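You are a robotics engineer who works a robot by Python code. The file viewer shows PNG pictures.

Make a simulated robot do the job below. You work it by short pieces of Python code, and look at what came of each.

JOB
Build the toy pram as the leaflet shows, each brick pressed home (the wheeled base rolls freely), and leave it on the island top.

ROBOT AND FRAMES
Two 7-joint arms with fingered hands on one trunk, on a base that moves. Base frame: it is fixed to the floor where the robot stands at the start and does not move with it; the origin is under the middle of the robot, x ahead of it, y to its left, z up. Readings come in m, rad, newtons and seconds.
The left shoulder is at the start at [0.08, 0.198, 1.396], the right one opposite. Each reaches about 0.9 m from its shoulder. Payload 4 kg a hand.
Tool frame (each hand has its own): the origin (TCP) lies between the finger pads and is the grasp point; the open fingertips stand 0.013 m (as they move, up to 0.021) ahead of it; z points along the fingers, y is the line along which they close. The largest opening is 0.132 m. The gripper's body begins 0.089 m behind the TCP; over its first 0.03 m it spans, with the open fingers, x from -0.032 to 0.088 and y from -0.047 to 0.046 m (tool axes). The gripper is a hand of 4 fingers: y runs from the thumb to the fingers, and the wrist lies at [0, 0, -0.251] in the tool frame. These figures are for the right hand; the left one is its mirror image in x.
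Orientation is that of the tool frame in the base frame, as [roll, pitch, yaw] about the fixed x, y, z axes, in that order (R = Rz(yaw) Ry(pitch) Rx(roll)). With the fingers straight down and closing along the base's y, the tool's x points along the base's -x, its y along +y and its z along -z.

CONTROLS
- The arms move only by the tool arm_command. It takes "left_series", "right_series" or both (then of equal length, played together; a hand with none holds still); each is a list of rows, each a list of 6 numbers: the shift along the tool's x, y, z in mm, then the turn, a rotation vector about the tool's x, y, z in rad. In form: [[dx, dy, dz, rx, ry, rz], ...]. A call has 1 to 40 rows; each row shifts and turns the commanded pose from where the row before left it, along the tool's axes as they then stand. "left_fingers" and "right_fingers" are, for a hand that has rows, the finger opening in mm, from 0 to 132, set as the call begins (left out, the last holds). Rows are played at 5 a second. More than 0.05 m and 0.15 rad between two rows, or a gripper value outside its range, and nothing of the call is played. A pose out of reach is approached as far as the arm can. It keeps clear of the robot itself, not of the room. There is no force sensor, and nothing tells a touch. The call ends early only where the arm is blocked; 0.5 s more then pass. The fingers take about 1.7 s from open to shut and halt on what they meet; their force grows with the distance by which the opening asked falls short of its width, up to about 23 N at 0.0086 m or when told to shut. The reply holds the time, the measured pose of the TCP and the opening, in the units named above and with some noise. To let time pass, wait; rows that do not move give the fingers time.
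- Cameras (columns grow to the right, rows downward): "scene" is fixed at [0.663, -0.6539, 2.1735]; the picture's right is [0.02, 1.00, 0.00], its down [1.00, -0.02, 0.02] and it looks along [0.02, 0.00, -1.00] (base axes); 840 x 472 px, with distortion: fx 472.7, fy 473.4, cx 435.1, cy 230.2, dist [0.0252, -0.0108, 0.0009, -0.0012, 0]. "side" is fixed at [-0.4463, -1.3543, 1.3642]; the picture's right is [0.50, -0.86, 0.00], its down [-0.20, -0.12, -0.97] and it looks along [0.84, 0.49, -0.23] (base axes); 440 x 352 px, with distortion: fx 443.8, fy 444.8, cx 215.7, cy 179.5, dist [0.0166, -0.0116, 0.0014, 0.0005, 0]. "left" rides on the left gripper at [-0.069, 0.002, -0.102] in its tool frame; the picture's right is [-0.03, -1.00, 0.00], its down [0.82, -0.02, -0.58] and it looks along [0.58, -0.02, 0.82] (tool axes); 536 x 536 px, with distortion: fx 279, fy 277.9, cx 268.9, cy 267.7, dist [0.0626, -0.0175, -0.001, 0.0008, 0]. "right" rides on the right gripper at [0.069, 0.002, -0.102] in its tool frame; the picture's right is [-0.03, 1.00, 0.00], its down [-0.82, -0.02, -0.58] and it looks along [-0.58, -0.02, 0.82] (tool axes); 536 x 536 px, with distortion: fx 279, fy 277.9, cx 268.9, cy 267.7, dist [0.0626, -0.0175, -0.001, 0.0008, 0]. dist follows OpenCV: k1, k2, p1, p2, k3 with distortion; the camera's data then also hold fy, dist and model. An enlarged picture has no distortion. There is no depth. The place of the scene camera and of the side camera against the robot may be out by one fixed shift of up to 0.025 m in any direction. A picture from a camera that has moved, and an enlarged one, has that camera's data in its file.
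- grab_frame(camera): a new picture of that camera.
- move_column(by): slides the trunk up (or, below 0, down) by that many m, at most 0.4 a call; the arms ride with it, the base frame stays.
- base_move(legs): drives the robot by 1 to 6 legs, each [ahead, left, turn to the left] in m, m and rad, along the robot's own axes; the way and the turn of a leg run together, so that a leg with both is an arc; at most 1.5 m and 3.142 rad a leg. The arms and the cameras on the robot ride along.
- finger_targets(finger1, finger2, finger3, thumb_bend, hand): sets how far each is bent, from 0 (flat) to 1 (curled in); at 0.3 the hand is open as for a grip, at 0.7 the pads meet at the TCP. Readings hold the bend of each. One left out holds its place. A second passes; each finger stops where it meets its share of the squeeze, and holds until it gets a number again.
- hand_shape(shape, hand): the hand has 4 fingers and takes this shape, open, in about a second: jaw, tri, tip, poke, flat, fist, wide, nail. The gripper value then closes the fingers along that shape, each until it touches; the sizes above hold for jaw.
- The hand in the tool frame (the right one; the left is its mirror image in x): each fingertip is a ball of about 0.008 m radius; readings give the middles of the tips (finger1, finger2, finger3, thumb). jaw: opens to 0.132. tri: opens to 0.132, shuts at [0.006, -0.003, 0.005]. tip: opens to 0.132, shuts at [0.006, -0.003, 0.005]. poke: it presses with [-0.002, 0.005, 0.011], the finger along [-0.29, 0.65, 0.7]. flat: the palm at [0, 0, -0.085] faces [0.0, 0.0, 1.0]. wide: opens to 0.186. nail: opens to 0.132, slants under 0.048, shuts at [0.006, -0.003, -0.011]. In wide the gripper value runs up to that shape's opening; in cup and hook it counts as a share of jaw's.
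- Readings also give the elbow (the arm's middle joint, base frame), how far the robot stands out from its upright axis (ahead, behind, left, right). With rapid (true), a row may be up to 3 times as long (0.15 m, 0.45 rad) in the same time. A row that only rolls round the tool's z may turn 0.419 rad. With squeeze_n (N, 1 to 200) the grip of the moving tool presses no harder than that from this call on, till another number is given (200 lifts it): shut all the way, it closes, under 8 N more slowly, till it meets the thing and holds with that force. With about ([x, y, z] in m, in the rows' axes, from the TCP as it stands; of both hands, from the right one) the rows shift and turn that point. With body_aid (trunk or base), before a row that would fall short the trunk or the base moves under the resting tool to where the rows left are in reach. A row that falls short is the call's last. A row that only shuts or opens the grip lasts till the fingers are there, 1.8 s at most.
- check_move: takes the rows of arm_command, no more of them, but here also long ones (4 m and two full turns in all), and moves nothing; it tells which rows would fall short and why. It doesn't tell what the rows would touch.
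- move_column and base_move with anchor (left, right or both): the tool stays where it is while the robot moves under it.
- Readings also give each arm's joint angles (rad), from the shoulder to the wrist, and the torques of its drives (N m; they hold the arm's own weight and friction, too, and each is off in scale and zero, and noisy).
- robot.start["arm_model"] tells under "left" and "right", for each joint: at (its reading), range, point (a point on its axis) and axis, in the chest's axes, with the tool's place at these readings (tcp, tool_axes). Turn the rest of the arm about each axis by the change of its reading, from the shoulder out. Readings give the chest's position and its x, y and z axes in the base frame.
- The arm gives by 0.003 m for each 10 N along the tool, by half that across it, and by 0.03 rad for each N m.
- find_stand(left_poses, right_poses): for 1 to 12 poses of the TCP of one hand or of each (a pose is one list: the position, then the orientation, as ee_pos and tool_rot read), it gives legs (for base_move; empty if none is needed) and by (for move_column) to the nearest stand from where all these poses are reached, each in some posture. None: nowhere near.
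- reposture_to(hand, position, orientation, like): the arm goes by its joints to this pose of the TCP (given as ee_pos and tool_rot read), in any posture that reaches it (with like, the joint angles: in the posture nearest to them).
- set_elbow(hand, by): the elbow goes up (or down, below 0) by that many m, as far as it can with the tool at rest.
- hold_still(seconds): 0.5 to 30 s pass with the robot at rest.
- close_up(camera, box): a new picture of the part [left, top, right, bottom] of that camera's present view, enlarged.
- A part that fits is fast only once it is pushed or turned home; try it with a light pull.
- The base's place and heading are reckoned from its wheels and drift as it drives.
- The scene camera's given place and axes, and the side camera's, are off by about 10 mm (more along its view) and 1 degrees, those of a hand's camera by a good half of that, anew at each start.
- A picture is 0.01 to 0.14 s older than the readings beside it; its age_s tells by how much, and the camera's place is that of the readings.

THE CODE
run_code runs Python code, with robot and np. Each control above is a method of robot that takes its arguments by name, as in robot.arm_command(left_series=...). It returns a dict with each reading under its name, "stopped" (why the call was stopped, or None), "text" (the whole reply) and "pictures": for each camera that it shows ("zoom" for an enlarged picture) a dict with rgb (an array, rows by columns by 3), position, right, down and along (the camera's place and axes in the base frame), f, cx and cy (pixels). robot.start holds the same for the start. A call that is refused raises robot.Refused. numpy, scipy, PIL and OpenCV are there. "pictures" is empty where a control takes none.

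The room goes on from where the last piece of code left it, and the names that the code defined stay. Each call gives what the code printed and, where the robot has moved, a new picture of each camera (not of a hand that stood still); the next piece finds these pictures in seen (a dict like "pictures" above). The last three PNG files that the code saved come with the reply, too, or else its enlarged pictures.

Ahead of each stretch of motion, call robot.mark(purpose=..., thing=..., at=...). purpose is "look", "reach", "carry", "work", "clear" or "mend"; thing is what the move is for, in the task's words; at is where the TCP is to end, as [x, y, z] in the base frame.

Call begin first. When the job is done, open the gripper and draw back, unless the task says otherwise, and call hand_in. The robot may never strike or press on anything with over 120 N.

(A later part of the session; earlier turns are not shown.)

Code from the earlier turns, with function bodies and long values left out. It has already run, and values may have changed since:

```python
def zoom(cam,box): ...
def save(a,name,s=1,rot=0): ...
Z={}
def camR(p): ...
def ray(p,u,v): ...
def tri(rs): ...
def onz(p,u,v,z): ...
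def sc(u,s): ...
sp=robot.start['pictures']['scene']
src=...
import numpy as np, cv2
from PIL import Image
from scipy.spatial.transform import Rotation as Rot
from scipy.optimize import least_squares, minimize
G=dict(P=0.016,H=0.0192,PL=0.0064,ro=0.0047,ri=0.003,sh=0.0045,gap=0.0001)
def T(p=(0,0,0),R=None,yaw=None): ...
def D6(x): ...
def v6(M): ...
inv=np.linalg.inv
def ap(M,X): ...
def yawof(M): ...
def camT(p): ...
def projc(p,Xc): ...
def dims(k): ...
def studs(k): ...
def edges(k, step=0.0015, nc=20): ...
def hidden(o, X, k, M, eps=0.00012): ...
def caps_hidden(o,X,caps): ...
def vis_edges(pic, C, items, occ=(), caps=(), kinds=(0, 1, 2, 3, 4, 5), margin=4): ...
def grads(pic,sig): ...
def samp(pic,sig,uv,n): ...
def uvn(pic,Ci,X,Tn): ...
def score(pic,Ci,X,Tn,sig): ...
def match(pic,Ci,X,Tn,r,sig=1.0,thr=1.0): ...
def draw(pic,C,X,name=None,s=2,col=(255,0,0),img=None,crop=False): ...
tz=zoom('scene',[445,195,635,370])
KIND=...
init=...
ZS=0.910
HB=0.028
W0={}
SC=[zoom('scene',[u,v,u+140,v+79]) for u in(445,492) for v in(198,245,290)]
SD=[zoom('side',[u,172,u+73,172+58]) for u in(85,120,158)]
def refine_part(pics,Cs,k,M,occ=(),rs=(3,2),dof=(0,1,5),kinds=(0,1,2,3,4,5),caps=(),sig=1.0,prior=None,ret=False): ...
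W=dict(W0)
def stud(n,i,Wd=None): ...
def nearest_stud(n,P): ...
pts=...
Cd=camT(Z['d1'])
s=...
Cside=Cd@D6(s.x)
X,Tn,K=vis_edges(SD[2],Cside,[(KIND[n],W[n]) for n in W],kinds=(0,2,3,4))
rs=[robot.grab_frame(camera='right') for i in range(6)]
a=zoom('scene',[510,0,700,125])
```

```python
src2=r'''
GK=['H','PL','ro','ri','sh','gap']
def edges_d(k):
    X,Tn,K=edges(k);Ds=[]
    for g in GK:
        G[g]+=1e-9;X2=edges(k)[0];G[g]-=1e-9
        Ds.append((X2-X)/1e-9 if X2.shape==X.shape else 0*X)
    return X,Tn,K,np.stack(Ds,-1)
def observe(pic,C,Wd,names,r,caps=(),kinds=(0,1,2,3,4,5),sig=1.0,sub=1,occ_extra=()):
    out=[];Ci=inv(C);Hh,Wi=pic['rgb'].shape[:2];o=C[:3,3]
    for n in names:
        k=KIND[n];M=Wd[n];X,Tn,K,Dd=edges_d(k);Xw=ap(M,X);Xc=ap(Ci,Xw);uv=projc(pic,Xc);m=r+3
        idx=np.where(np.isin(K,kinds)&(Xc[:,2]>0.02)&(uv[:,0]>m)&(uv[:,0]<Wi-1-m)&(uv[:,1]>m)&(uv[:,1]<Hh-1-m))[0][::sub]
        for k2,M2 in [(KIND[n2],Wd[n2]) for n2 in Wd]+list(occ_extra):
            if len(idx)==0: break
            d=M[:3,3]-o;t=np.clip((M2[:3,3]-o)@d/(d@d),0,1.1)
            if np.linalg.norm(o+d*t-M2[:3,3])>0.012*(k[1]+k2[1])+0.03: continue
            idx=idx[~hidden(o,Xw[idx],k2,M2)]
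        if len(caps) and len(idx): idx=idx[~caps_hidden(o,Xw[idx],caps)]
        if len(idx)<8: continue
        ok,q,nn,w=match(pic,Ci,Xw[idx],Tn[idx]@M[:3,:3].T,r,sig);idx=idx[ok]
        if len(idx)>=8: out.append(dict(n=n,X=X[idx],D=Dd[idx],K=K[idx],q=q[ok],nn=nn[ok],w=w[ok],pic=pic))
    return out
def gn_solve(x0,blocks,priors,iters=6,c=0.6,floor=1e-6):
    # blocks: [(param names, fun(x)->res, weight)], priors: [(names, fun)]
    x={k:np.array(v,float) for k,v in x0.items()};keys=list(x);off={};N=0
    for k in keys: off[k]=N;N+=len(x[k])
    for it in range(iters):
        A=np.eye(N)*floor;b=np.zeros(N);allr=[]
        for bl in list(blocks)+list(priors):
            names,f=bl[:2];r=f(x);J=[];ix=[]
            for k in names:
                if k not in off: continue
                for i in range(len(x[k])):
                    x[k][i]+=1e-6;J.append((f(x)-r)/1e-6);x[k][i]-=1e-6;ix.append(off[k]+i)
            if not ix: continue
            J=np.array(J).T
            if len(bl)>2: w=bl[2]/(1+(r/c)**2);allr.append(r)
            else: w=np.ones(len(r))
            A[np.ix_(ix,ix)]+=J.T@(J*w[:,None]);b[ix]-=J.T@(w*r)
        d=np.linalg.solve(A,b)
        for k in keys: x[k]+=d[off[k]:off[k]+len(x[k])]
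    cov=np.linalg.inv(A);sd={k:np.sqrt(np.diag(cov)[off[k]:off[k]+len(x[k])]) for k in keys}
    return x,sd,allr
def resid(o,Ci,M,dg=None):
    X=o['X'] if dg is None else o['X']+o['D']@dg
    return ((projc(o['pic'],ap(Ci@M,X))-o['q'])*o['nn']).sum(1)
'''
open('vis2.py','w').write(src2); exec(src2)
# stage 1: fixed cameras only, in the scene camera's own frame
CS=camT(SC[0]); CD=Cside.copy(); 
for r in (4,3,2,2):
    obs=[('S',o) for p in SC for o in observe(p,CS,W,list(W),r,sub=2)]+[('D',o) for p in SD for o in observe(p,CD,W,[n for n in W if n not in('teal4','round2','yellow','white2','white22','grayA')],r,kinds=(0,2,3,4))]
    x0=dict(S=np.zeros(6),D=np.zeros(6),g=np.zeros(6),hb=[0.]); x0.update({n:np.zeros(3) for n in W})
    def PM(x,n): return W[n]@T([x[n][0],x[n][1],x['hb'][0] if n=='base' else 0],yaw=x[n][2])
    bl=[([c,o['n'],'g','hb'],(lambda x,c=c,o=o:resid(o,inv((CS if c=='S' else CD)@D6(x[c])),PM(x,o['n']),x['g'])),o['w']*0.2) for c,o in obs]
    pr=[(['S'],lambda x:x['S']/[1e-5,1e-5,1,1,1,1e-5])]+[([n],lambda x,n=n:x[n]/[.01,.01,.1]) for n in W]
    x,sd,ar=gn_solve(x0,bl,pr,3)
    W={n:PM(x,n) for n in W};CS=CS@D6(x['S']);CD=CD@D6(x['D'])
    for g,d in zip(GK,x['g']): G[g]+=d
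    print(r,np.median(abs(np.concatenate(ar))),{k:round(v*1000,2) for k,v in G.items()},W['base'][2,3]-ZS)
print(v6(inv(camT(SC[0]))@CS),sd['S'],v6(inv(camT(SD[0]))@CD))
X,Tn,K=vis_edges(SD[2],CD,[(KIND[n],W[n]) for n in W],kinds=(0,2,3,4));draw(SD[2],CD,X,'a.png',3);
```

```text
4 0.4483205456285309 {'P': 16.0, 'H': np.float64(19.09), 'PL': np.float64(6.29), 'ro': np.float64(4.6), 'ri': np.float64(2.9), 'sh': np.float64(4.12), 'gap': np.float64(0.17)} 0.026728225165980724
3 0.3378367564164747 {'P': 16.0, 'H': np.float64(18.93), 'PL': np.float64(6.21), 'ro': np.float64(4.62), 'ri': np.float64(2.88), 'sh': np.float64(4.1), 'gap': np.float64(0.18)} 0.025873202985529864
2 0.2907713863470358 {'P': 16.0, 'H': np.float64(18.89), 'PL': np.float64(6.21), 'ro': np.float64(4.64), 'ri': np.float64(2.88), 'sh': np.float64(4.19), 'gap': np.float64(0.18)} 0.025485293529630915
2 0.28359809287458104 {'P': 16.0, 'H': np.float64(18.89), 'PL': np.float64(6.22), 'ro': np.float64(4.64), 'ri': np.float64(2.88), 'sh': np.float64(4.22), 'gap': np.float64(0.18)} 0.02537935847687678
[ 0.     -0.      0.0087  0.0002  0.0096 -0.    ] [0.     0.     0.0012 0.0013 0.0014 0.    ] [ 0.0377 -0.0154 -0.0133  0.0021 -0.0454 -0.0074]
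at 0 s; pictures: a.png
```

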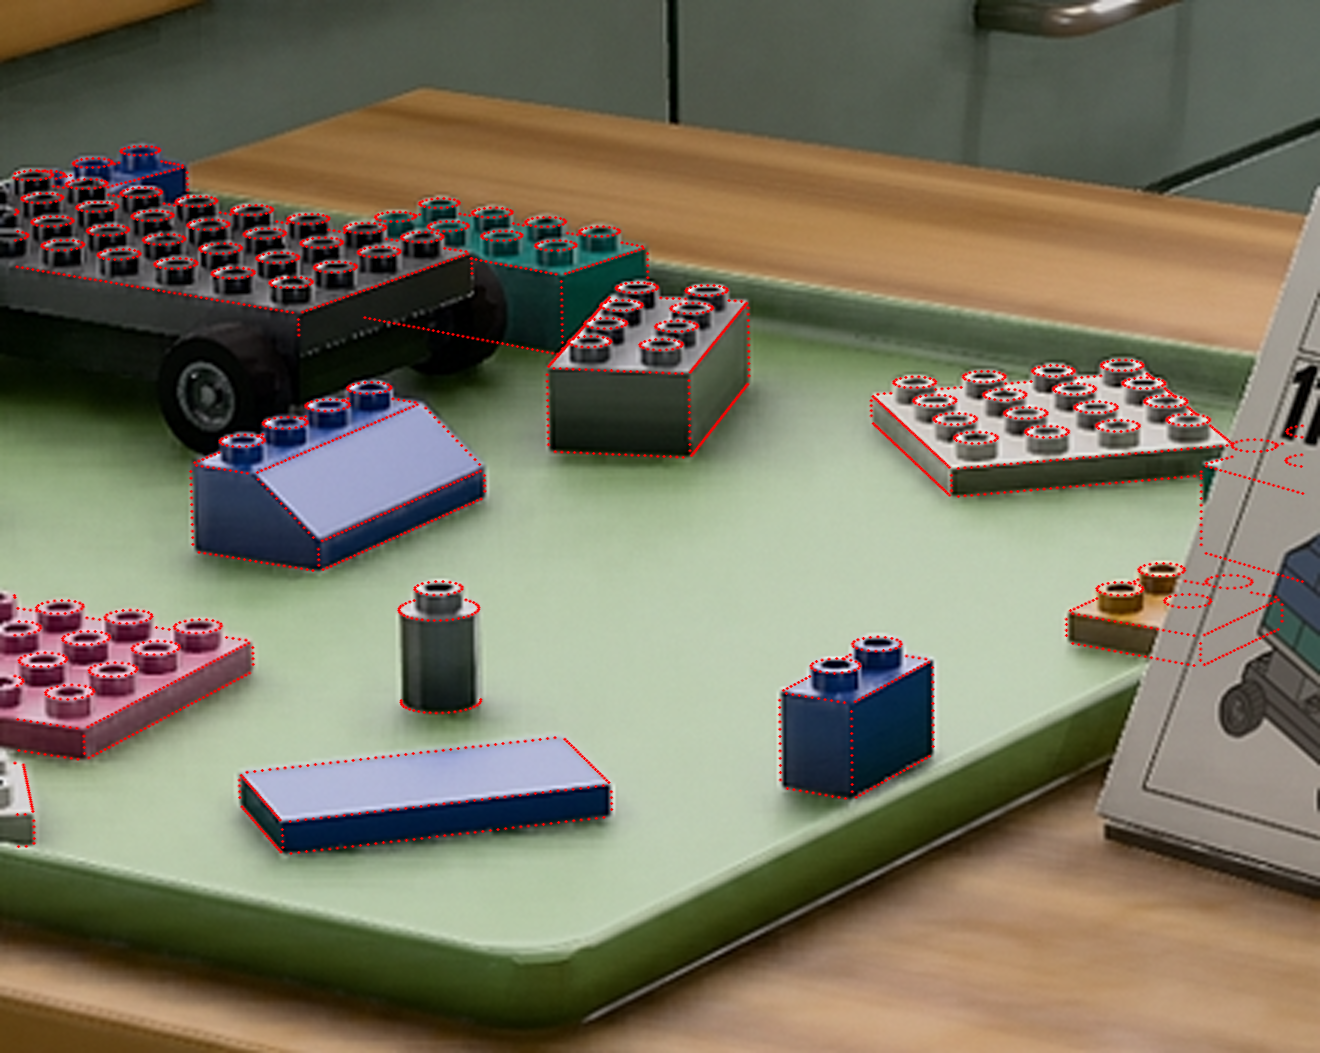

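```python
G.update(H=0.0191,PL=0.0063,ro=0.00468,ri=0.0029,sh=0.0044,gap=0.00012)
def near_s(n,u,v):
    o=Z['s2']; C=CS; d=C[:3,:3]@np.array([(u/1.7-o['cx'])/o['f'],(v/1.7-o['cy'])/o['f'],1]); P=C[:3,3]+d*(0.93-C[2,3])/d[2]
    return nearest_stud(n,P)
A_=near_s('teal1',961,120);B_=near_s('teal1',1062,277);C_=near_s('blue3a',1194,370);D_=near_s('blue3a',1283,282)
def pnp(pic,P,uv):
    C=camT(pic)@np.eye(4); C[2,3]+=0.02
    s=least_squares(lambda x:np.r_[(projc(pic,ap(inv(C@D6(x)),P))-uv).ravel(),x[3:]*50],np.zeros(6));return C@D6(s.x),abs(s.fun).max()
CL,e=pnp(Z['l1'],np.array([A_,B_,C_,D_]),sc(np.array([(958,855),(936,451),(748,158),(452,396)]),2));print(e)
CR,e=pnp(Z['r1'],np.array([A_,B_,C_,near_s('grayA',598,104),near_s('white22',226,130),near_s('pink',275,372)]),sc(np.array([(938,741),(1026,830),(1138,863),(551,730),(178,682),(269,805)]),2.5));print(e)
def refine_cam(pics,C,names,rs=(4,3,2,2),caps=(),Wd=None):
    Wd=Wd or W
    for r in rs:
        obs=[o for p in pics for o in observe(p,C,Wd,names,r,caps=caps)]
        x,sd,ar=gn_solve(dict(c=np.zeros(6)),[(['c'],lambda x,o=o:resid(o,inv(C@D6(x['c'])),Wd[o['n']]),o['w']*.2) for o in obs],[],3); C=C@D6(x['c'])
    return C,sd['c'],np.median(abs(np.concatenate(ar)))
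RZ=[zoom('right',[u,380,u+90,470]) for u in(135,205,275)]
CL,sd,e=refine_cam([Z['l1']],CL,['teal1','blue3a']);print(sd,e)
CR,sd,e=refine_cam(RZ,CR,['teal1','grayA','white22'],rs=(6,4,3,2));print(sd,e)
for C,p in((CL,Z['l1']),(CR,RZ[0])):
    M=camT(p)@inv(C); print(v6(M), ap(M,[0.68,-0.26,ZS]))
print('baseline',np.linalg.norm(CL[:3,3]-CR[:3,3]),np.linalg.norm(Z['l1']['position']-RZ[0]['position']))
X,Tn,K=vis_edges(RZ[1],CR,[(KIND[n],W[n]) for n in W],kinds=(0,2,3,4));draw(RZ[1],CR,X,'a.png',2);
X,Tn,K=vis_edges(Z['l1'],CL,[(KIND[n],W[n]) for n in W],kinds=(0,1,2,3,4,5));draw(Z['l1'],CL,X,'b.png',2);
```

```text
1.0181936614571923
2.5744666851636566
[0.0007 0.0009 0.0008 0.003  0.0021 0.002 ] 0.4345743330939093
[0.0008 0.001  0.0006 0.0026 0.0016 0.0009] 0.6624025186284104
[ 0.0289 -0.0015 -0.0338 -0.0111 -0.0018 -0.0332] [ 0.6984 -0.2737  0.8804]
[ 0.0352  0.     -0.0392 -0.0012 -0.0059 -0.0416] [ 0.6985 -0.2869  0.875 ]
baseline 0.5043289314648356 0.5123691052356689
at 0 s; pictures: a.png, b.png
```

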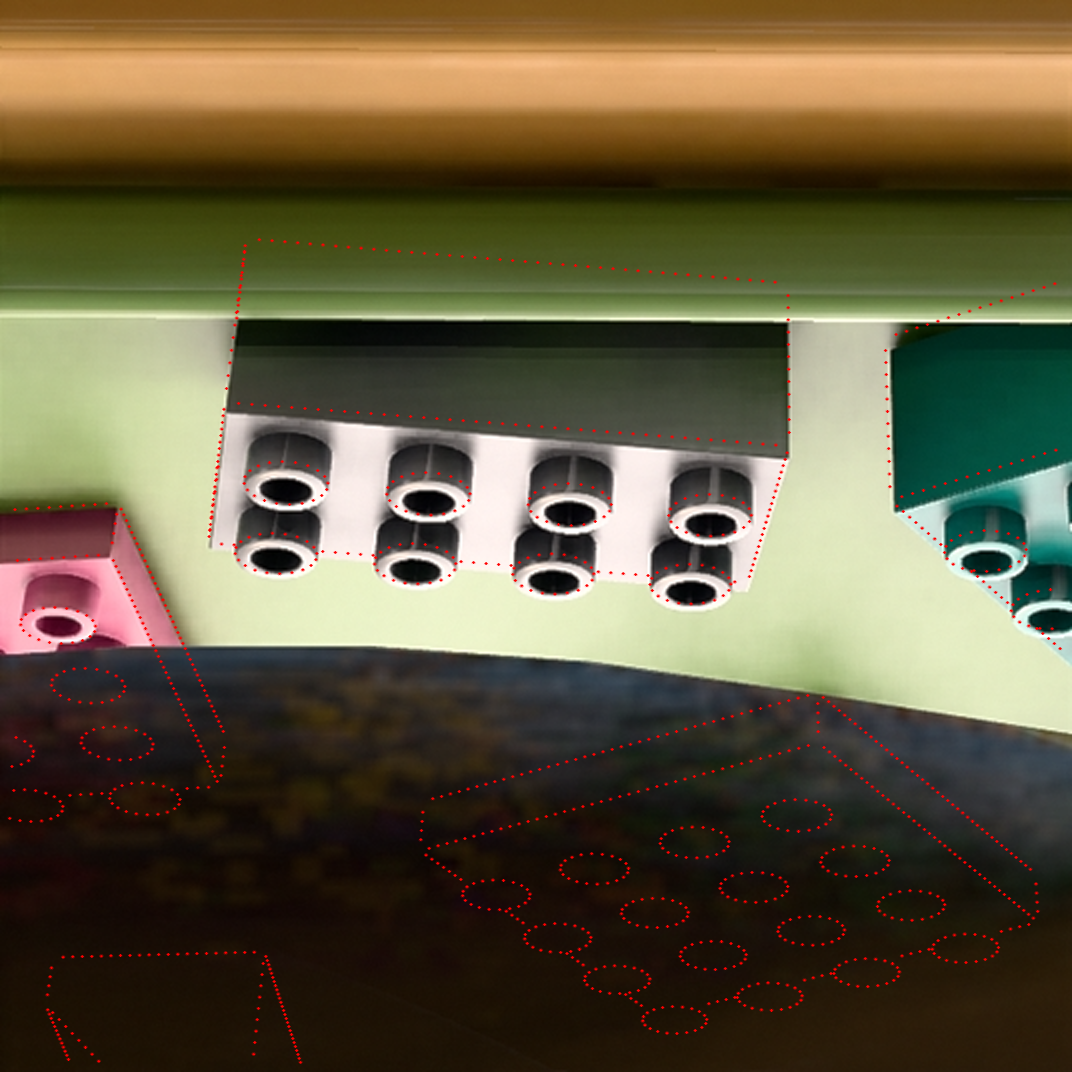

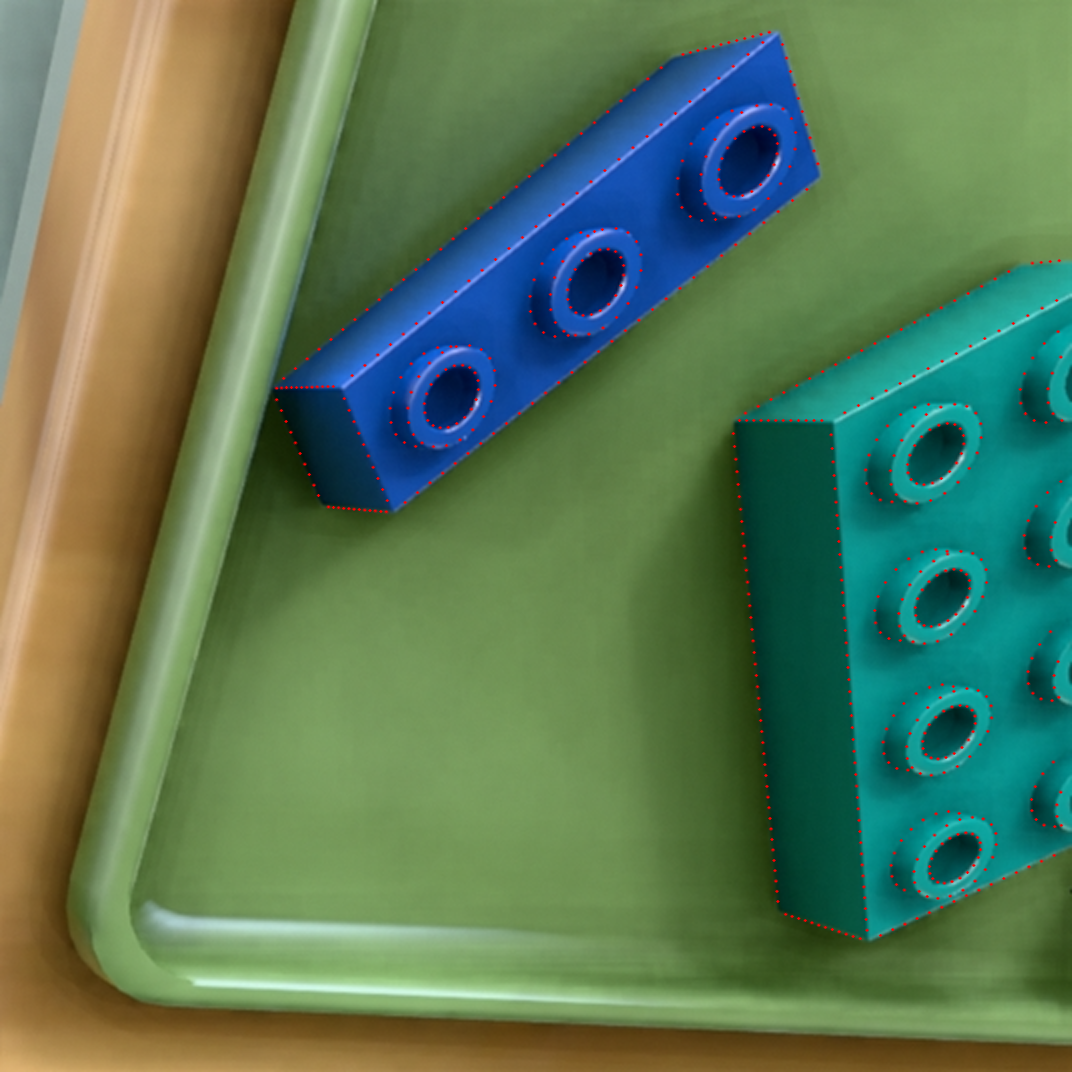

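```python
def remap(M):
    global W,CS,CD
    W={n:M@W[n] for n in W};CS=M@CS;CD=M@CD
M=T([0.6985,-0.280,0.878],yaw=-0.036)@T([-0.68,0.26,-ZS]); remap(M); ZF=0.878
for n in W: print(n,W[n][:3,3],round(np.degrees(yawof(W[n])),1))
def bp(pic,C,u,v,z,s=1):
    u=sc(u,s);v=sc(v,s)
    if 'dist' in pic:
        K=np.array([[pic['f'],0,pic['cx']],[0,pic['fy'],pic['cy']],[0,0,1]]);x,y=cv2.undistortPoints(np.array([[[u,v]]],float),K,np.array(pic['dist'],float))[0,0]
    else: x,y=(u-pic['cx'])/pic['f'],(v-pic['cy'])/pic['f']
    d=C[:3,:3]@np.array([x,y,1]);return C[:3,3]+d*(z-C[2,3])/d[2]
def ortho(pics,C,x0,x1,y0,y1,z,res=0.0005,grid=0.05):
    # picture: right=+y, down=+x
    xs=np.arange(x0,x1,res);ys=np.arange(y0,y1,res);Y,Xg=np.meshgrid(ys,xs);P=np.stack([Xg,Y,0*Y+z],-1);out=np.zeros(Y.shape+(3,),np.uint8)
    for p in pics:
        uv=projc(p,ap(inv(C),P)).astype(np.float32);h,w=p['rgb'].shape[:2];ok=(uv[...,0]>1)&(uv[...,0]<w-2)&(uv[...,1]>1)&(uv[...,1]<h-2)
        out[ok]=cv2.remap(p['rgb'],uv,None,cv2.INTER_CUBIC)[ok]
    if grid:
        for g in np.arange(np.ceil(x0/grid)*grid,x1,grid):
            r=int(round((g-x0)/res));out[r:r+1,::4]=(255,0,0);cv2.putText(out,'%.2f'%g,(2,r-2),0,.45,(255,255,255),1)
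        for g in np.arange(np.ceil(y0/grid)*grid,y1,grid):
            c=int(round((g-y0)/res));out[::4,c:c+1]=(255,0,0);cv2.putText(out,'%.2f'%g,(c+2,14),0,.45,(255,255,255),1)
    return out
big=[zoom('scene',[u,v,u+210,v+118]) for u in(235,430) for v in(185,290,354)]
save(ortho([sp]+big+SC,CS,0.55,1.3,-1.2,-0.1,ZF,0.0007),'a.png')
for z in (0.03,0.1,0.25): print(z,bp(sp,CS,560,114,z),bp(sp,CS,524,50,z))
a=zoom('side',[200,190,400,350]); save(a['rgb'],'b.png',2.5)
a=zoom('side',[60,190,260,350]); save(a['rgb'],'c.png',2.5)
```

```text
base [ 0.9443 -0.2995  0.9034] 88.5
grayA [ 0.6664 -0.341   0.878 ] 80.1
grayB [ 0.9747 -0.4116  0.878 ] 21.2
white1 [ 0.8013 -0.3169  0.878 ] 119.0
white2 [ 0.9976 -0.5015  0.878 ] 47.7
teal1 [ 0.6883 -0.2657  0.878 ] 29.9
teal2 [ 0.8238 -0.2238  0.878 ] 79.8
teal3 [ 1.0272 -0.3345  0.878 ] 85.3
teal4 [ 0.9694 -0.5947  0.878 ] -16.3
pink [ 0.7403 -0.4208  0.878 ] 95.9
white22 [ 0.6671 -0.4572  0.878 ] 41.4
blue3a [ 0.7197 -0.2016  0.878 ] 131.1
blue3b [ 0.8989 -0.199   0.878 ] 11.1
blue2 [ 0.7812 -0.5876  0.878 ] 2.7
bluearch [ 1.0207 -0.215   0.878 ] -7.8
slope [ 0.8698 -0.4025  0.878 ] 2.0
yellow [ 0.8889 -0.5956  0.878 ] 88.3
tile [ 0.7195 -0.5302  0.878 ] 140.9
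round1 [ 0.7775 -0.4931  0.878 ] 86.9
round2 [ 1.0247 -0.5803  0.878 ] 86.9
blackarch [ 0.7779 -0.22    0.878 ] 87.6
0.03 [ 0.2228 -0.0729  0.03  ] [-0.0656 -0.2187  0.03  ]
0.1 [ 0.2376 -0.0929  0.1   ] [-0.0412 -0.2338  0.1   ]
0.25 [ 0.2693 -0.1357  0.25  ] [ 0.0111 -0.2662  0.25  ]
at 0 s; pictures: a.png, b.png, c.png
```

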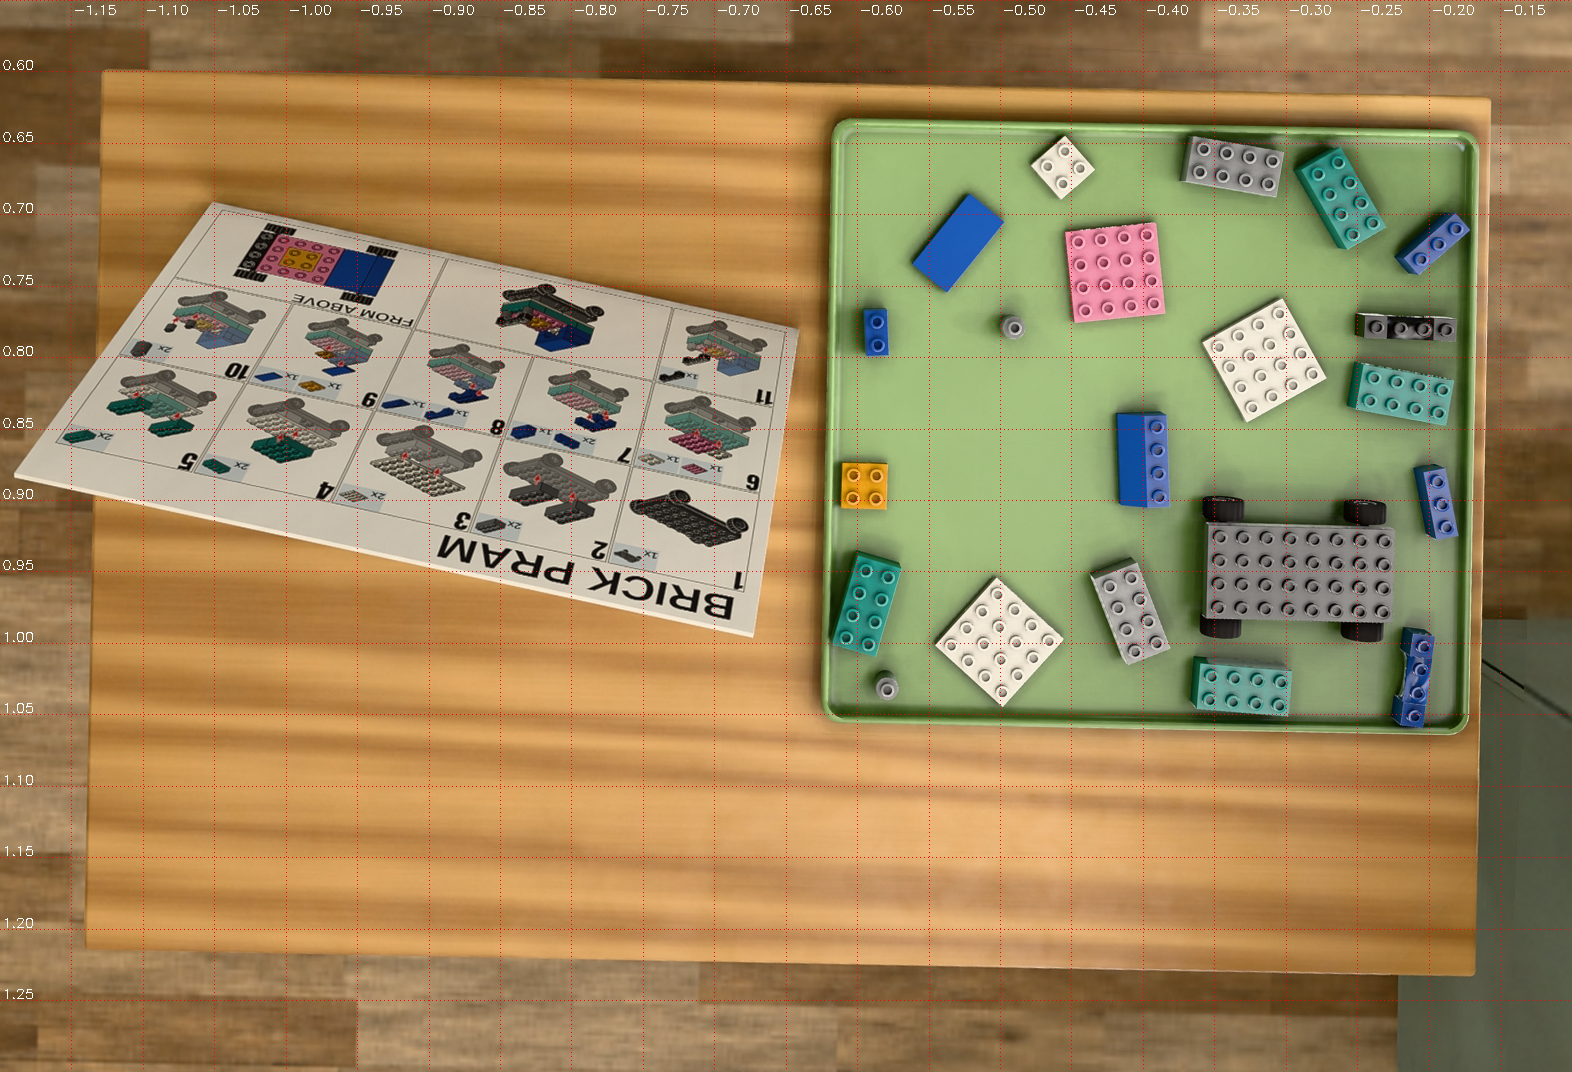

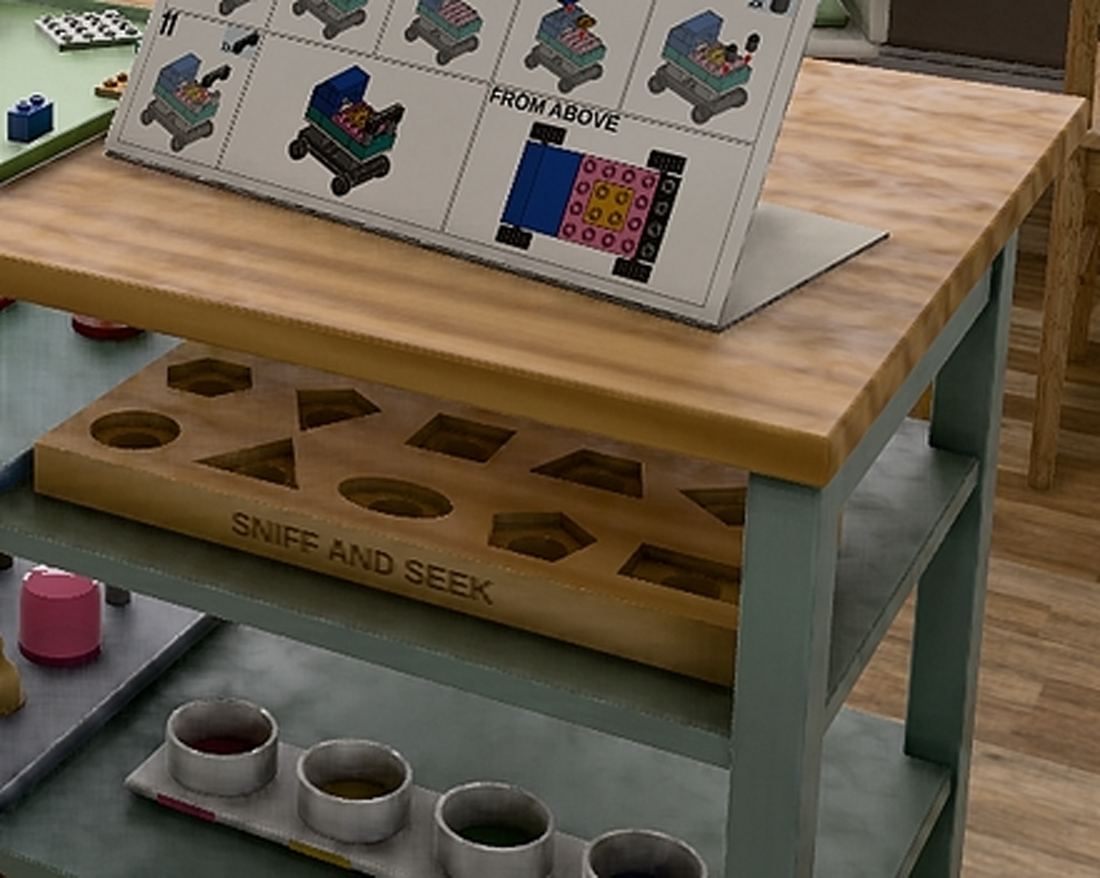

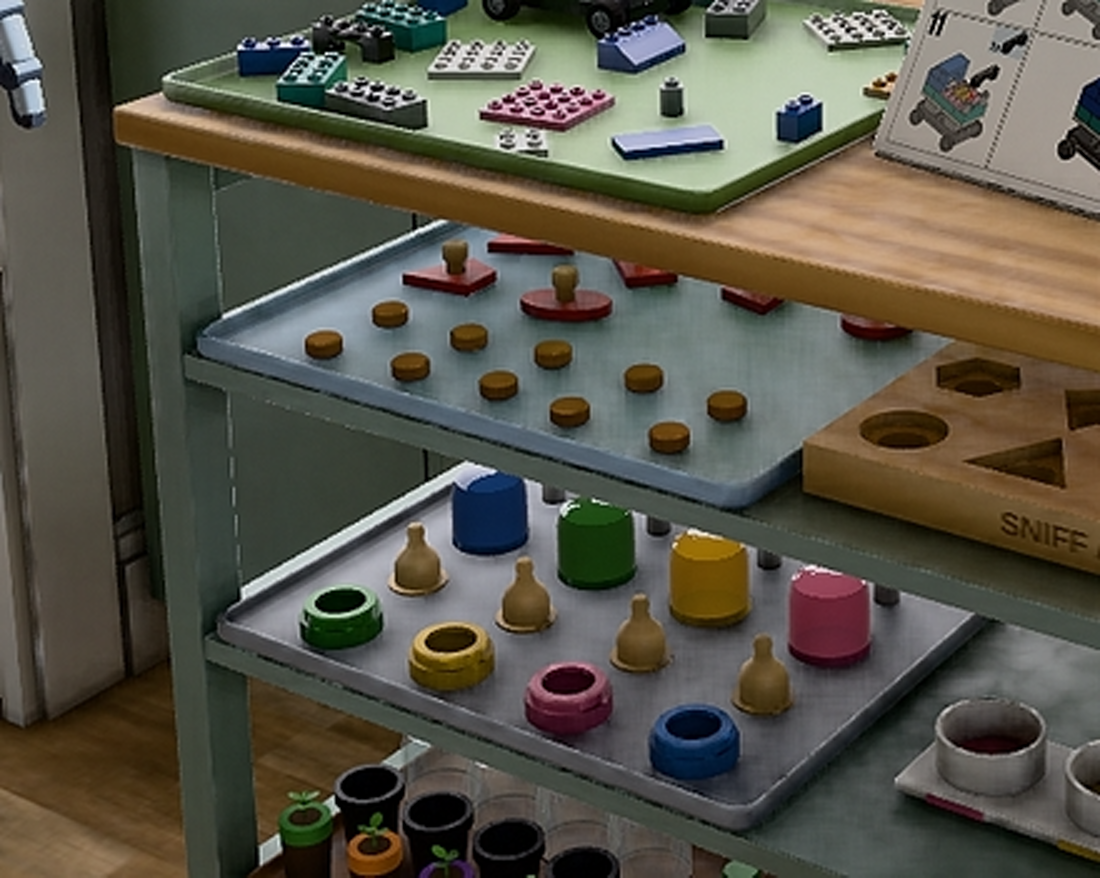

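```python
src3=r'''
AM=robot.start['arm_model']
def fk(hand,q,pts=False):
    m=AM[hand];M=np.eye(4);P=[]
    for i in range(7):
        a=np.array(m['axis'][i]);a=a/np.linalg.norm(a);p=np.array(m['point'][i]);P.append(ap(M,p));R=Rot.from_rotvec(a*(q[i]-m['at'][i])).as_matrix();M=M@T(p-R@p,R)
    R0=np.array(m['tool_axes']).T;u,s,v=np.linalg.svd(R0);E=M@T(m['tcp'],u@v)
    return (E,np.array(P)) if pts else E
def ik(hand,Mc,q0):
    lo,hi=np.array(AM[hand]['range']).T
    def f(q): 
        e=v6(inv(Mc)@fk(hand,q));return np.r_[e[:3]*100,e[3:]*20,(q-q0)*0.01]
    s=least_squares(f,np.clip(q0,lo+.011,hi-.011),bounds=(lo+.01,hi-.01));return s.x,np.linalg.norm(s.fun[:6])*10
def down(p,yaw):
    # fingers straight down, tool x along heading yaw
    c,s=np.cos(yaw),np.sin(yaw);return T(p,np.array([[c,s,0],[s,-c,0],[0,0,-1.]]))
def pose_of(r,h): return T(r[h+'_ee_pos'],Rot.from_euler('xyz',r[h+'_tool_rot']).as_matrix())
def p6(M): return [float(v) for v in np.r_[M[:3,3],Rot.from_matrix(M[:3,:3]).as_euler('xyz')]]
'''
open('kin.py','w').write(src3);exec(src3)
q0=np.array(robot.start['left_joint angles'])
print(fk('left',q0))
for dz in(0.05,0.1,0.15,0.2,0.25):
    out=[]
    for d in(0.25,0.3,0.55,0.58,0.6,0.62,0.64,0.66):
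        q,e=ik('left',down([0.0766+d,0.199,-dz-0.251],np.pi),q0);out.append(round(e,1))
    print(dz,out,q)
# tray rim profile: project trial lines in side view
a=zoom('side',[165,205,205,237]);img=None
for z,col in((ZF+0.010,(255,0,0)),(ZF-0.003,(0,0,255))):
    P=np.array([[0.6345+0.02*(y+0.6),y,z] for y in np.arange(-0.62,-0.45,0.002)]+[[x,-0.617-0.02*(x-0.65),z] for x in np.arange(0.63,0.9,0.002)])
    img=draw(a,CD,P,None,2.5,col,img)
save(img,'a.png')
save(ortho(SC,CS,0.62,0.76,-0.50,-0.15,ZF+0.010,0.00022,0.02),'b.png')
```

```text
[[-1.     -0.0003  0.0017  0.6286]
 [-0.0004  1.     -0.0005 -0.0467]
 [-0.0017 -0.0005 -1.     -0.312 ]
 [ 0.      0.      0.      1.    ]]
0.05 [np.float64(23.3), np.float64(23.9), np.float64(0.0), np.float64(0.0), np.float64(0.0), np.float64(0.0), np.float64(0.0), np.float64(9.2)] [ 0.0001  1.4922 -0.2114  0.3287  2.5212  1.9182 -2.1905]
0.1 [np.float64(0.0), np.float64(0.0), np.float64(0.0), np.float64(0.0), np.float64(0.0), np.float64(0.0), np.float64(0.3), np.float64(12.8)] [ 0.0002  1.4153 -0.2114  0.3287  2.5817  1.7924 -2.13  ]
0.15 [np.float64(0.0), np.float64(0.0), np.float64(0.0), np.float64(0.0), np.float64(0.0), np.float64(0.0), np.float64(6.4), np.float64(18.8)] [ 0.0003  1.3384 -0.2114  0.3287  2.6405  1.6591 -2.0712]
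0.2 [np.float64(0.0), np.float64(0.0), np.float64(0.0), np.float64(0.0), np.float64(0.0), np.float64(2.7), np.float64(15.0), np.float64(27.4)] [ 0.0004  1.2615 -0.2114  0.3287  2.6973  1.5188 -2.0144]
0.25 [np.float64(0.0), np.float64(0.0), np.float64(0.0), np.float64(0.0), np.float64(1.8), np.float64(13.9), np.float64(26.2), np.float64(38.7)] [ 0.0004  1.1845 -0.2114  0.3287  2.7517  1.3727 -1.9599]
at 0 s; pictures: a.png, b.png
```

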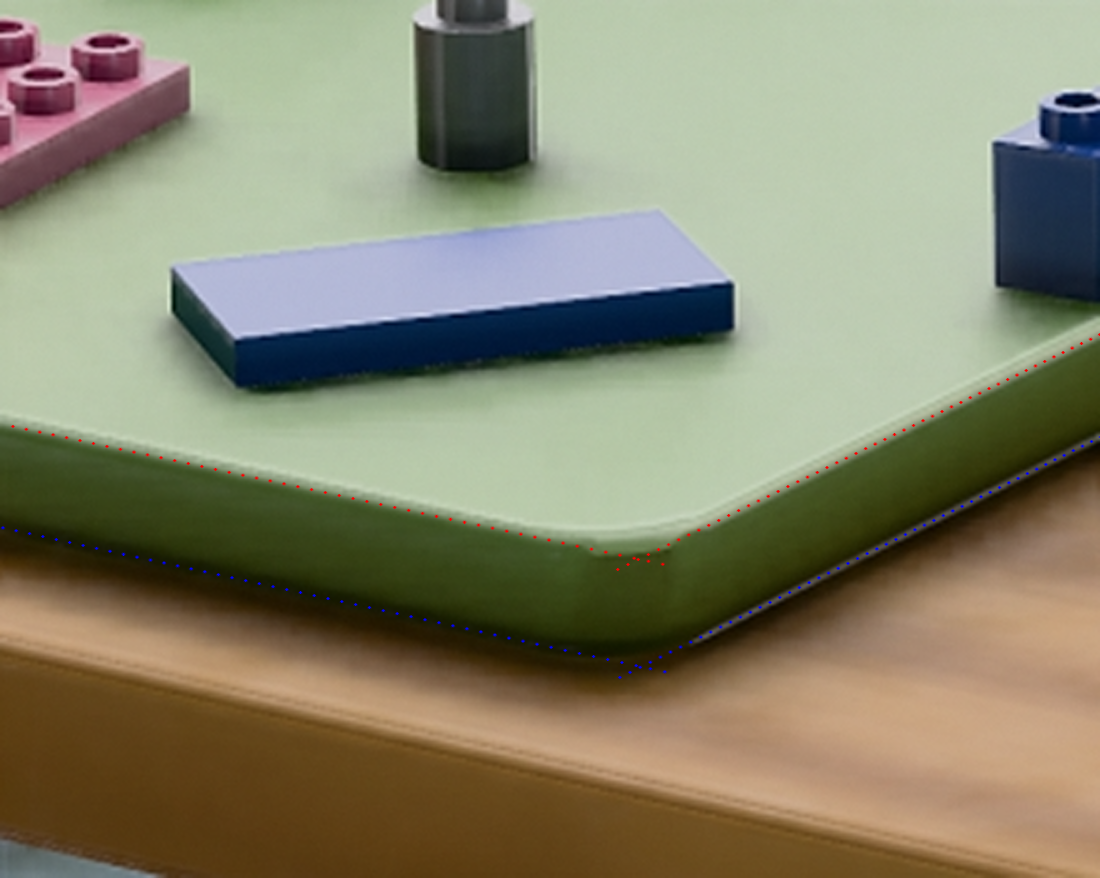

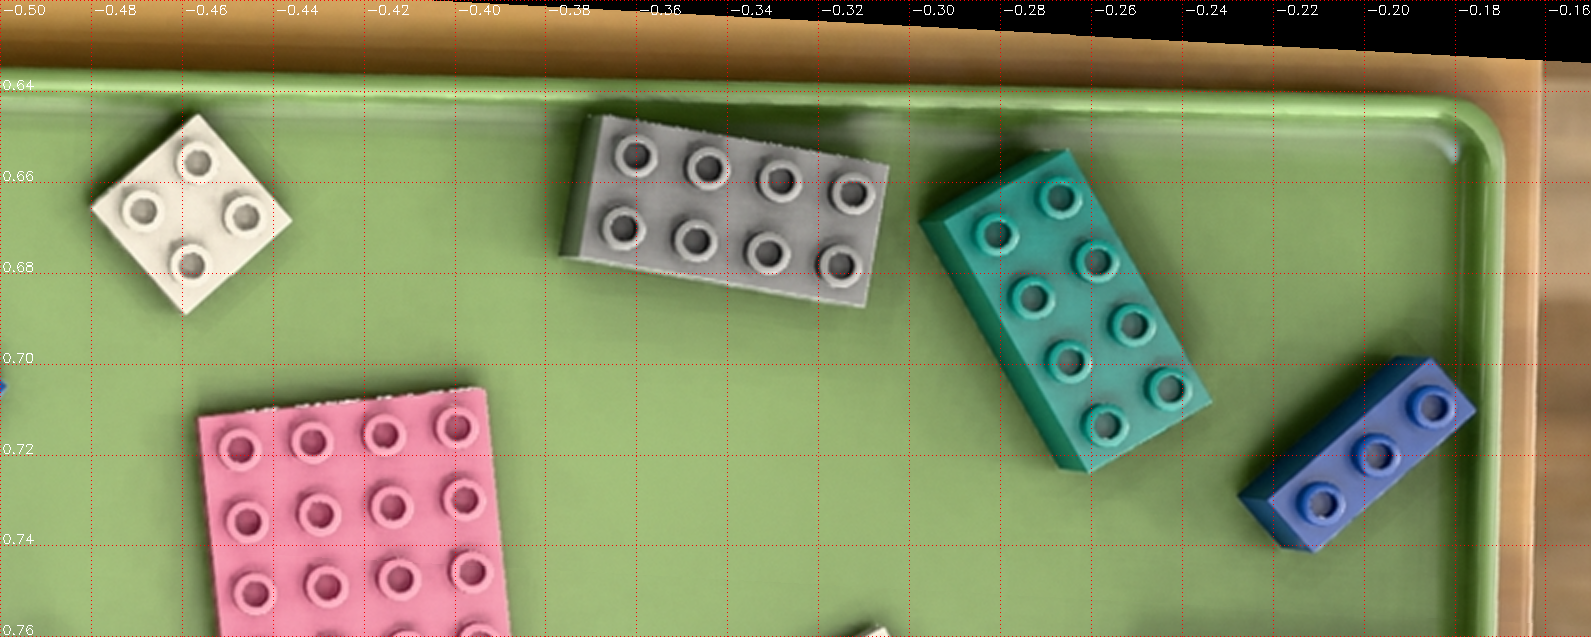

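```python
# planar feasibility: best (smallest) wrist bend and limit margins
qs=np.array(AM['left']['at']);qs[0]=0
E,Pj=fk('left',qs,True);print(Pj)
g2,g3,g4=np.meshgrid(np.linspace(-1.13,2.14,120),np.linspace(-.43,1.64,80),np.linspace(.055,2.545,100),indexing='ij')
def rot2(v,a): return np.stack([v[0]*np.cos(a)-v[1]*np.sin(a),v[0]*np.sin(a)+v[1]*np.cos(a)],-1)
l1=(Pj[2]-Pj[1])[[0,2]];l2=(Pj[3]-Pj[2])[[0,2]];l3=(Pj[5]-Pj[3])[[0,2]];ax=(Pj[5]-Pj[4])[[0,2]];ax/=np.linalg.norm(ax)
a2=g2-qs[1];a3=a2+g3-qs[2];a4=a3+g4-qs[3]
wp=rot2(l1,a2)+rot2(l2,a3)+rot2(l3,a4);bend=np.degrees(np.arccos(-rot2(ax,a4)[...,1]))
ds=[.18,.22,.26,.3,.35,.4,.45,.5,.55,.58,.6,.62]
print('dz\\d',ds)
for dz in(-.05,0,.05,.1,.15,.2,.25,.3):
    print(dz,[int(bend[m].min()) if (m:=np.hypot(wp[...,0]-d,wp[...,1]+dz)<0.005).any() else None for d in ds])
sd_=robot.start['pictures']['side']
def rayC(pic,C,u,v):
    P=bp(pic,C,u,v,0.5);d=P-C[:3,3];return C[:3,3],d/np.linalg.norm(d)
lz=zoom('side',[215,130,365,250]);lz2=zoom('scene',[235,225,455,355])
LF=[tri([rayC(lz,CD,*a),rayC(lz2,CS,*b)]) for a,b in(((96,17),(755,436)),((424,61),(34,321)),((13,254),(783,141)),((338,355),(210,49)))]
print(LF)
```

```text
[[ 0.0766  0.199   0.1002]
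 [ 0.0768  0.1989  0.0001]
 [ 0.2103  0.1988 -0.1017]
 [ 0.3803  0.1988 -0.1262]
 [ 0.4844  0.1988 -0.1281]
 [ 0.6804  0.1988 -0.0598]
 [ 0.6806  0.1988 -0.1298]]
dz\d [0.18, 0.22, 0.26, 0.3, 0.35, 0.4, 0.45, 0.5, 0.55, 0.58, 0.6, 0.62]
-0.05 [151, 151, 148, 145, 140, 132, 125, 116, 112, 109, 107, 103]
0 [138, 138, 137, 135, 132, 126, 118, 111, 107, 105, 102, 99]
0.05 [131, 127, 126, 126, 123, 118, 112, 105, 102, 100, 97, 93]
0.1 [122, 119, 116, 115, 114, 110, 104, 98, 96, 94, 91, 87]
0.15 [113, 111, 105, 106, 105, 101, 94, 92, 90, 88, 85, 72]
0.2 [104, 102, 97, 98, 96, 93, 87, 86, 84, 82, 66, 77]
0.25 [94, 92, 87, 88, 86, 82, 81, 80, 77, 61, 70, None]
0.3 [85, 82, 77, 78, 76, 73, 74, 73, 69, None, None, None]
[(array([ 0.9265, -0.673 ,  1.1388]), [np.float64(0.00023015970446270694), np.float64(0.00023015970446294828)]), (array([ 0.8367, -1.0812,  1.1346]), [np.float64(0.002657454101795762), np.float64(0.002657454101795238)]), (array([ 0.7812, -0.6419,  0.8781]), [np.float64(0.0011441763661236535), np.float64(0.0011441763661234523)]), (array([ 0.6914, -1.0524,  0.8717]), [np.float64(0.00047711102534239713), np.float64(0.0004771110253421391)])]
at 0 s; pictures: 051_zoom.png, 052_zoom.png
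```

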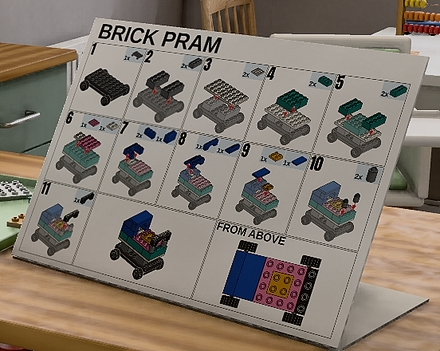

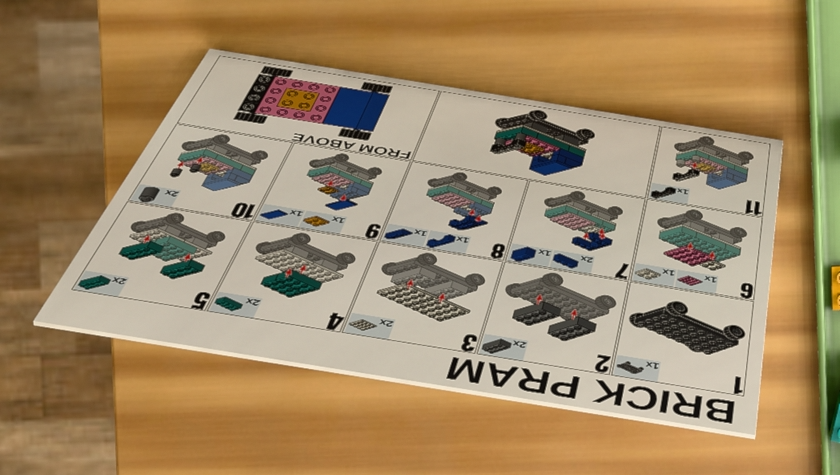

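```python
def twist_to(cur,goal):
    th=goal[2]-cur[2];c,s=np.cos(cur[2]),np.sin(cur[2]);d=np.array([[c,s],[-s,c]])@(np.array(goal[:2])-cur[:2])
    V=np.array([[np.sin(th),-(1-np.cos(th))],[1-np.cos(th),np.sin(th)]])/th
    return np.r_[np.linalg.solve(V,d),th]
GOAL=np.array([0.25,-0.425,np.radians(-60)])
tw=twist_to(np.array(robot.start['robot x, y, heading']),GOAL);print(tw)
robot.mark(purpose='reach',thing='wheeled base',at=[0.944,-0.30,0.97])
r=robot.base_move(legs=[[float(v) for v in tw/2]])
print(r['text'])
```

```text
[ 0.4501 -0.2585 -1.0482]
time_s: 2.5
left_ee_pos: [0.708, -0.5496, 1.0801]
left_tool_rot: [3.139, -0.004, 2.609]
left_opening: 0.1321
left_shape: jaw
left_bend: [0.3, 0.3, 0.3, 0.3]
left_fingertips: [[-0.0179, 0.0738, 0.0054], [0.0182, 0.0739, 0.0049], [0.0179, -0.0739, 0.0051], [-0.0172, -0.0746, 0.0047]]
left_joint angles: [-0.419, 0.92, 0.295, 0.686, 2.196, 2.447, -2.094]
left_joint torques: [0.07, 21.64, 14.07, 8.83, 0.25, -0.09, 0.23]
left_elbow: [0.531, -0.304, 1.269]
right_ee_pos: [0.324, -0.624, 0.9862]
right_tool_rot: [3.138, -0.003, 2.608]
right_opening: 0.132
right_shape: jaw
right_bend: [0.3, 0.3, 0.3, 0.3]
right_fingertips: [[0.0183, 0.0737, 0.0052], [-0.0182, 0.0734, 0.0047], [-0.018, -0.0738, 0.0047], [0.0184, -0.0743, 0.0053]]
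right_joint angles: [0.401, -0.735, 1.18, 1.59, 1.934, 2.766, -0.038]
right_joint torques: [0.21, 4.1, 10.22, 6.84, 0.01, -0.03, 0.04]
right_elbow: [0.1495, -0.3884, 1.134]
trunk travel left (down, up): [-0.805, 0.035]
robot x, y, heading: [0.1835, -0.1849, -0.531]
stands out: [0.73, 0.275, 0.284, 0.392]
chest position: [0.1886, -0.1886, 1.3949]
chest axes: [[0.8615, -0.5077, -0.0036], [0.5077, 0.8615, 0.0021], [0.002, -0.0036, 1.0]]
at 3 s; pictures: scene, right, left, side
```

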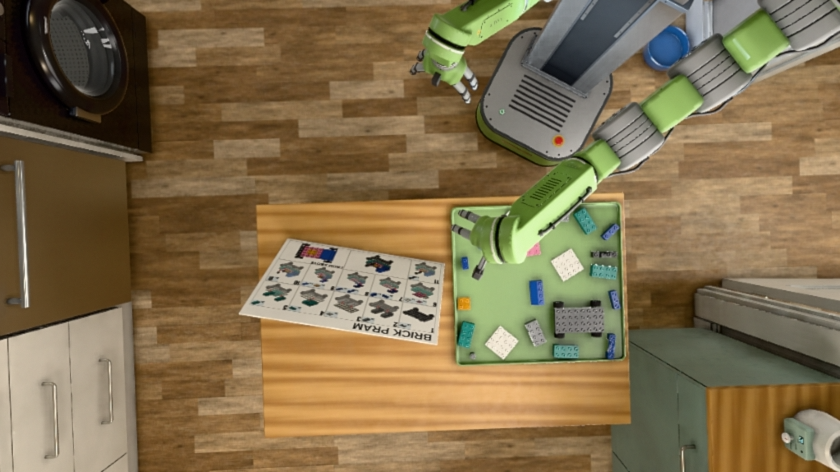

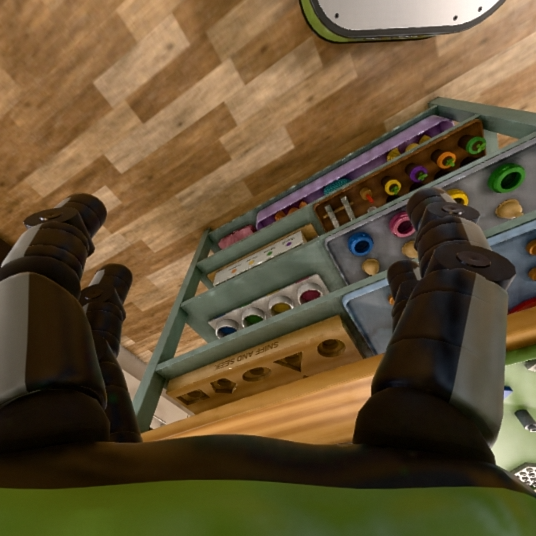

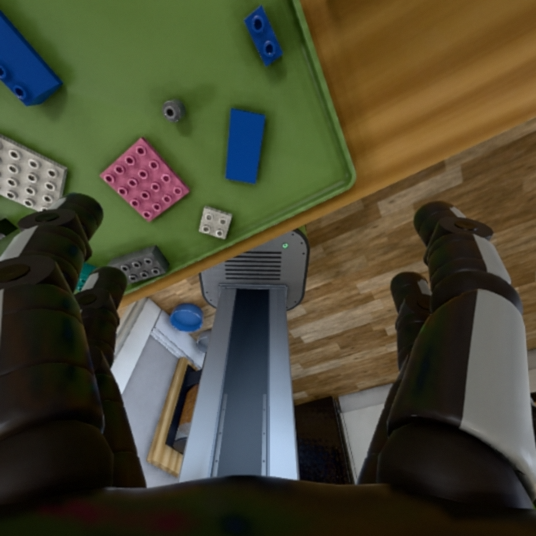

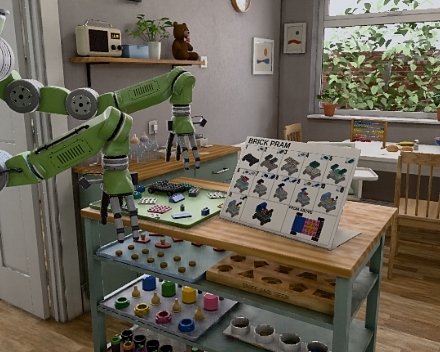

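```python
for h in('left','right'):
    print(v6(inv(pose_of(robot.start,h))@camT(robot.start['pictures'][h])));print(v6(inv(pose_of(r,h))@camT(seen[h])))
print(list(r['pictures']))
V1=[zoom('left',b) for b in([90,80,260,250],[0,0,170,170],[140,0,310,170])]
C=camT(V1[0])@inv(camT(Z['l1']))@(M@CL)
def coarse_cam(pic,C,names,Wd,span=0.012,caps=()):
    X,Tn,K=vis_edges(pic,C,[(KIND[n],Wd[n]) for n in names],caps=caps,kinds=(0,1,2));X=X[::2];Tn=Tn[::2];c=X.mean(0);best=None
    for a in np.radians([-1.5,-.75,0,.75,1.5]):
        for dx in np.arange(-span,span+1e-6,0.001):
            for dy in np.arange(-span,span+1e-6,0.001):
                Cx=T(c+[dx,dy,0],yaw=a)@T(-c)@C;s=score(pic,inv(Cx),X,Tn,2.0)
                if best is None or s>best[0]: best=(s,Cx,dx,dy,a)
    return best
b=coarse_cam(V1[0],C,['pink','white22','round1'],W);print(b[0],b[2:])
C1,sd,e=refine_cam(V1,b[1],['pink','white22','round1','tile','blue2','slope','white1'],rs=(6,4,3,2));print(sd,e,v6(inv(camT(V1[0]))@C1),v6(inv(camT(Z['l1']))@M@CL))
X,Tn,K=vis_edges(V1[0],C1,[(KIND[n],W[n]) for n in W],kinds=(0,1,2,3,4));draw(V1[0],C1,X,'a.png',2);
a=zoom('scene',[460,40,660,215]); save(ortho([a],CS,0.2,0.7,-0.5,0.1,0.25,0.001),'b.png',1.5)
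```

```text
[-0.0693  0.0024 -0.1023 -0.4763  0.4932 -1.5406]
[-0.0674  0.0009 -0.1024 -0.4773  0.4902 -1.5422]
[ 0.068   0.0019 -0.1013 -0.4754 -0.4913  1.5402]
[ 0.0682  0.0015 -0.102  -0.4774 -0.489   1.5395]
[]
0.4805980247236632 (np.float64(0.0010000000000000113), np.float64(0.002000000000000012), np.float64(0.0))
[0.0003 0.0006 0.0002 0.0019 0.0011 0.0007] 0.40573528111319856 [0.001  0.0032 0.0025 0.0116 0.0029 0.0057] [ 0.0097 -0.0007 -0.0006 -0.0013 -0.0108 -0.0042]
at 3 s; pictures: a.png, b.png
```

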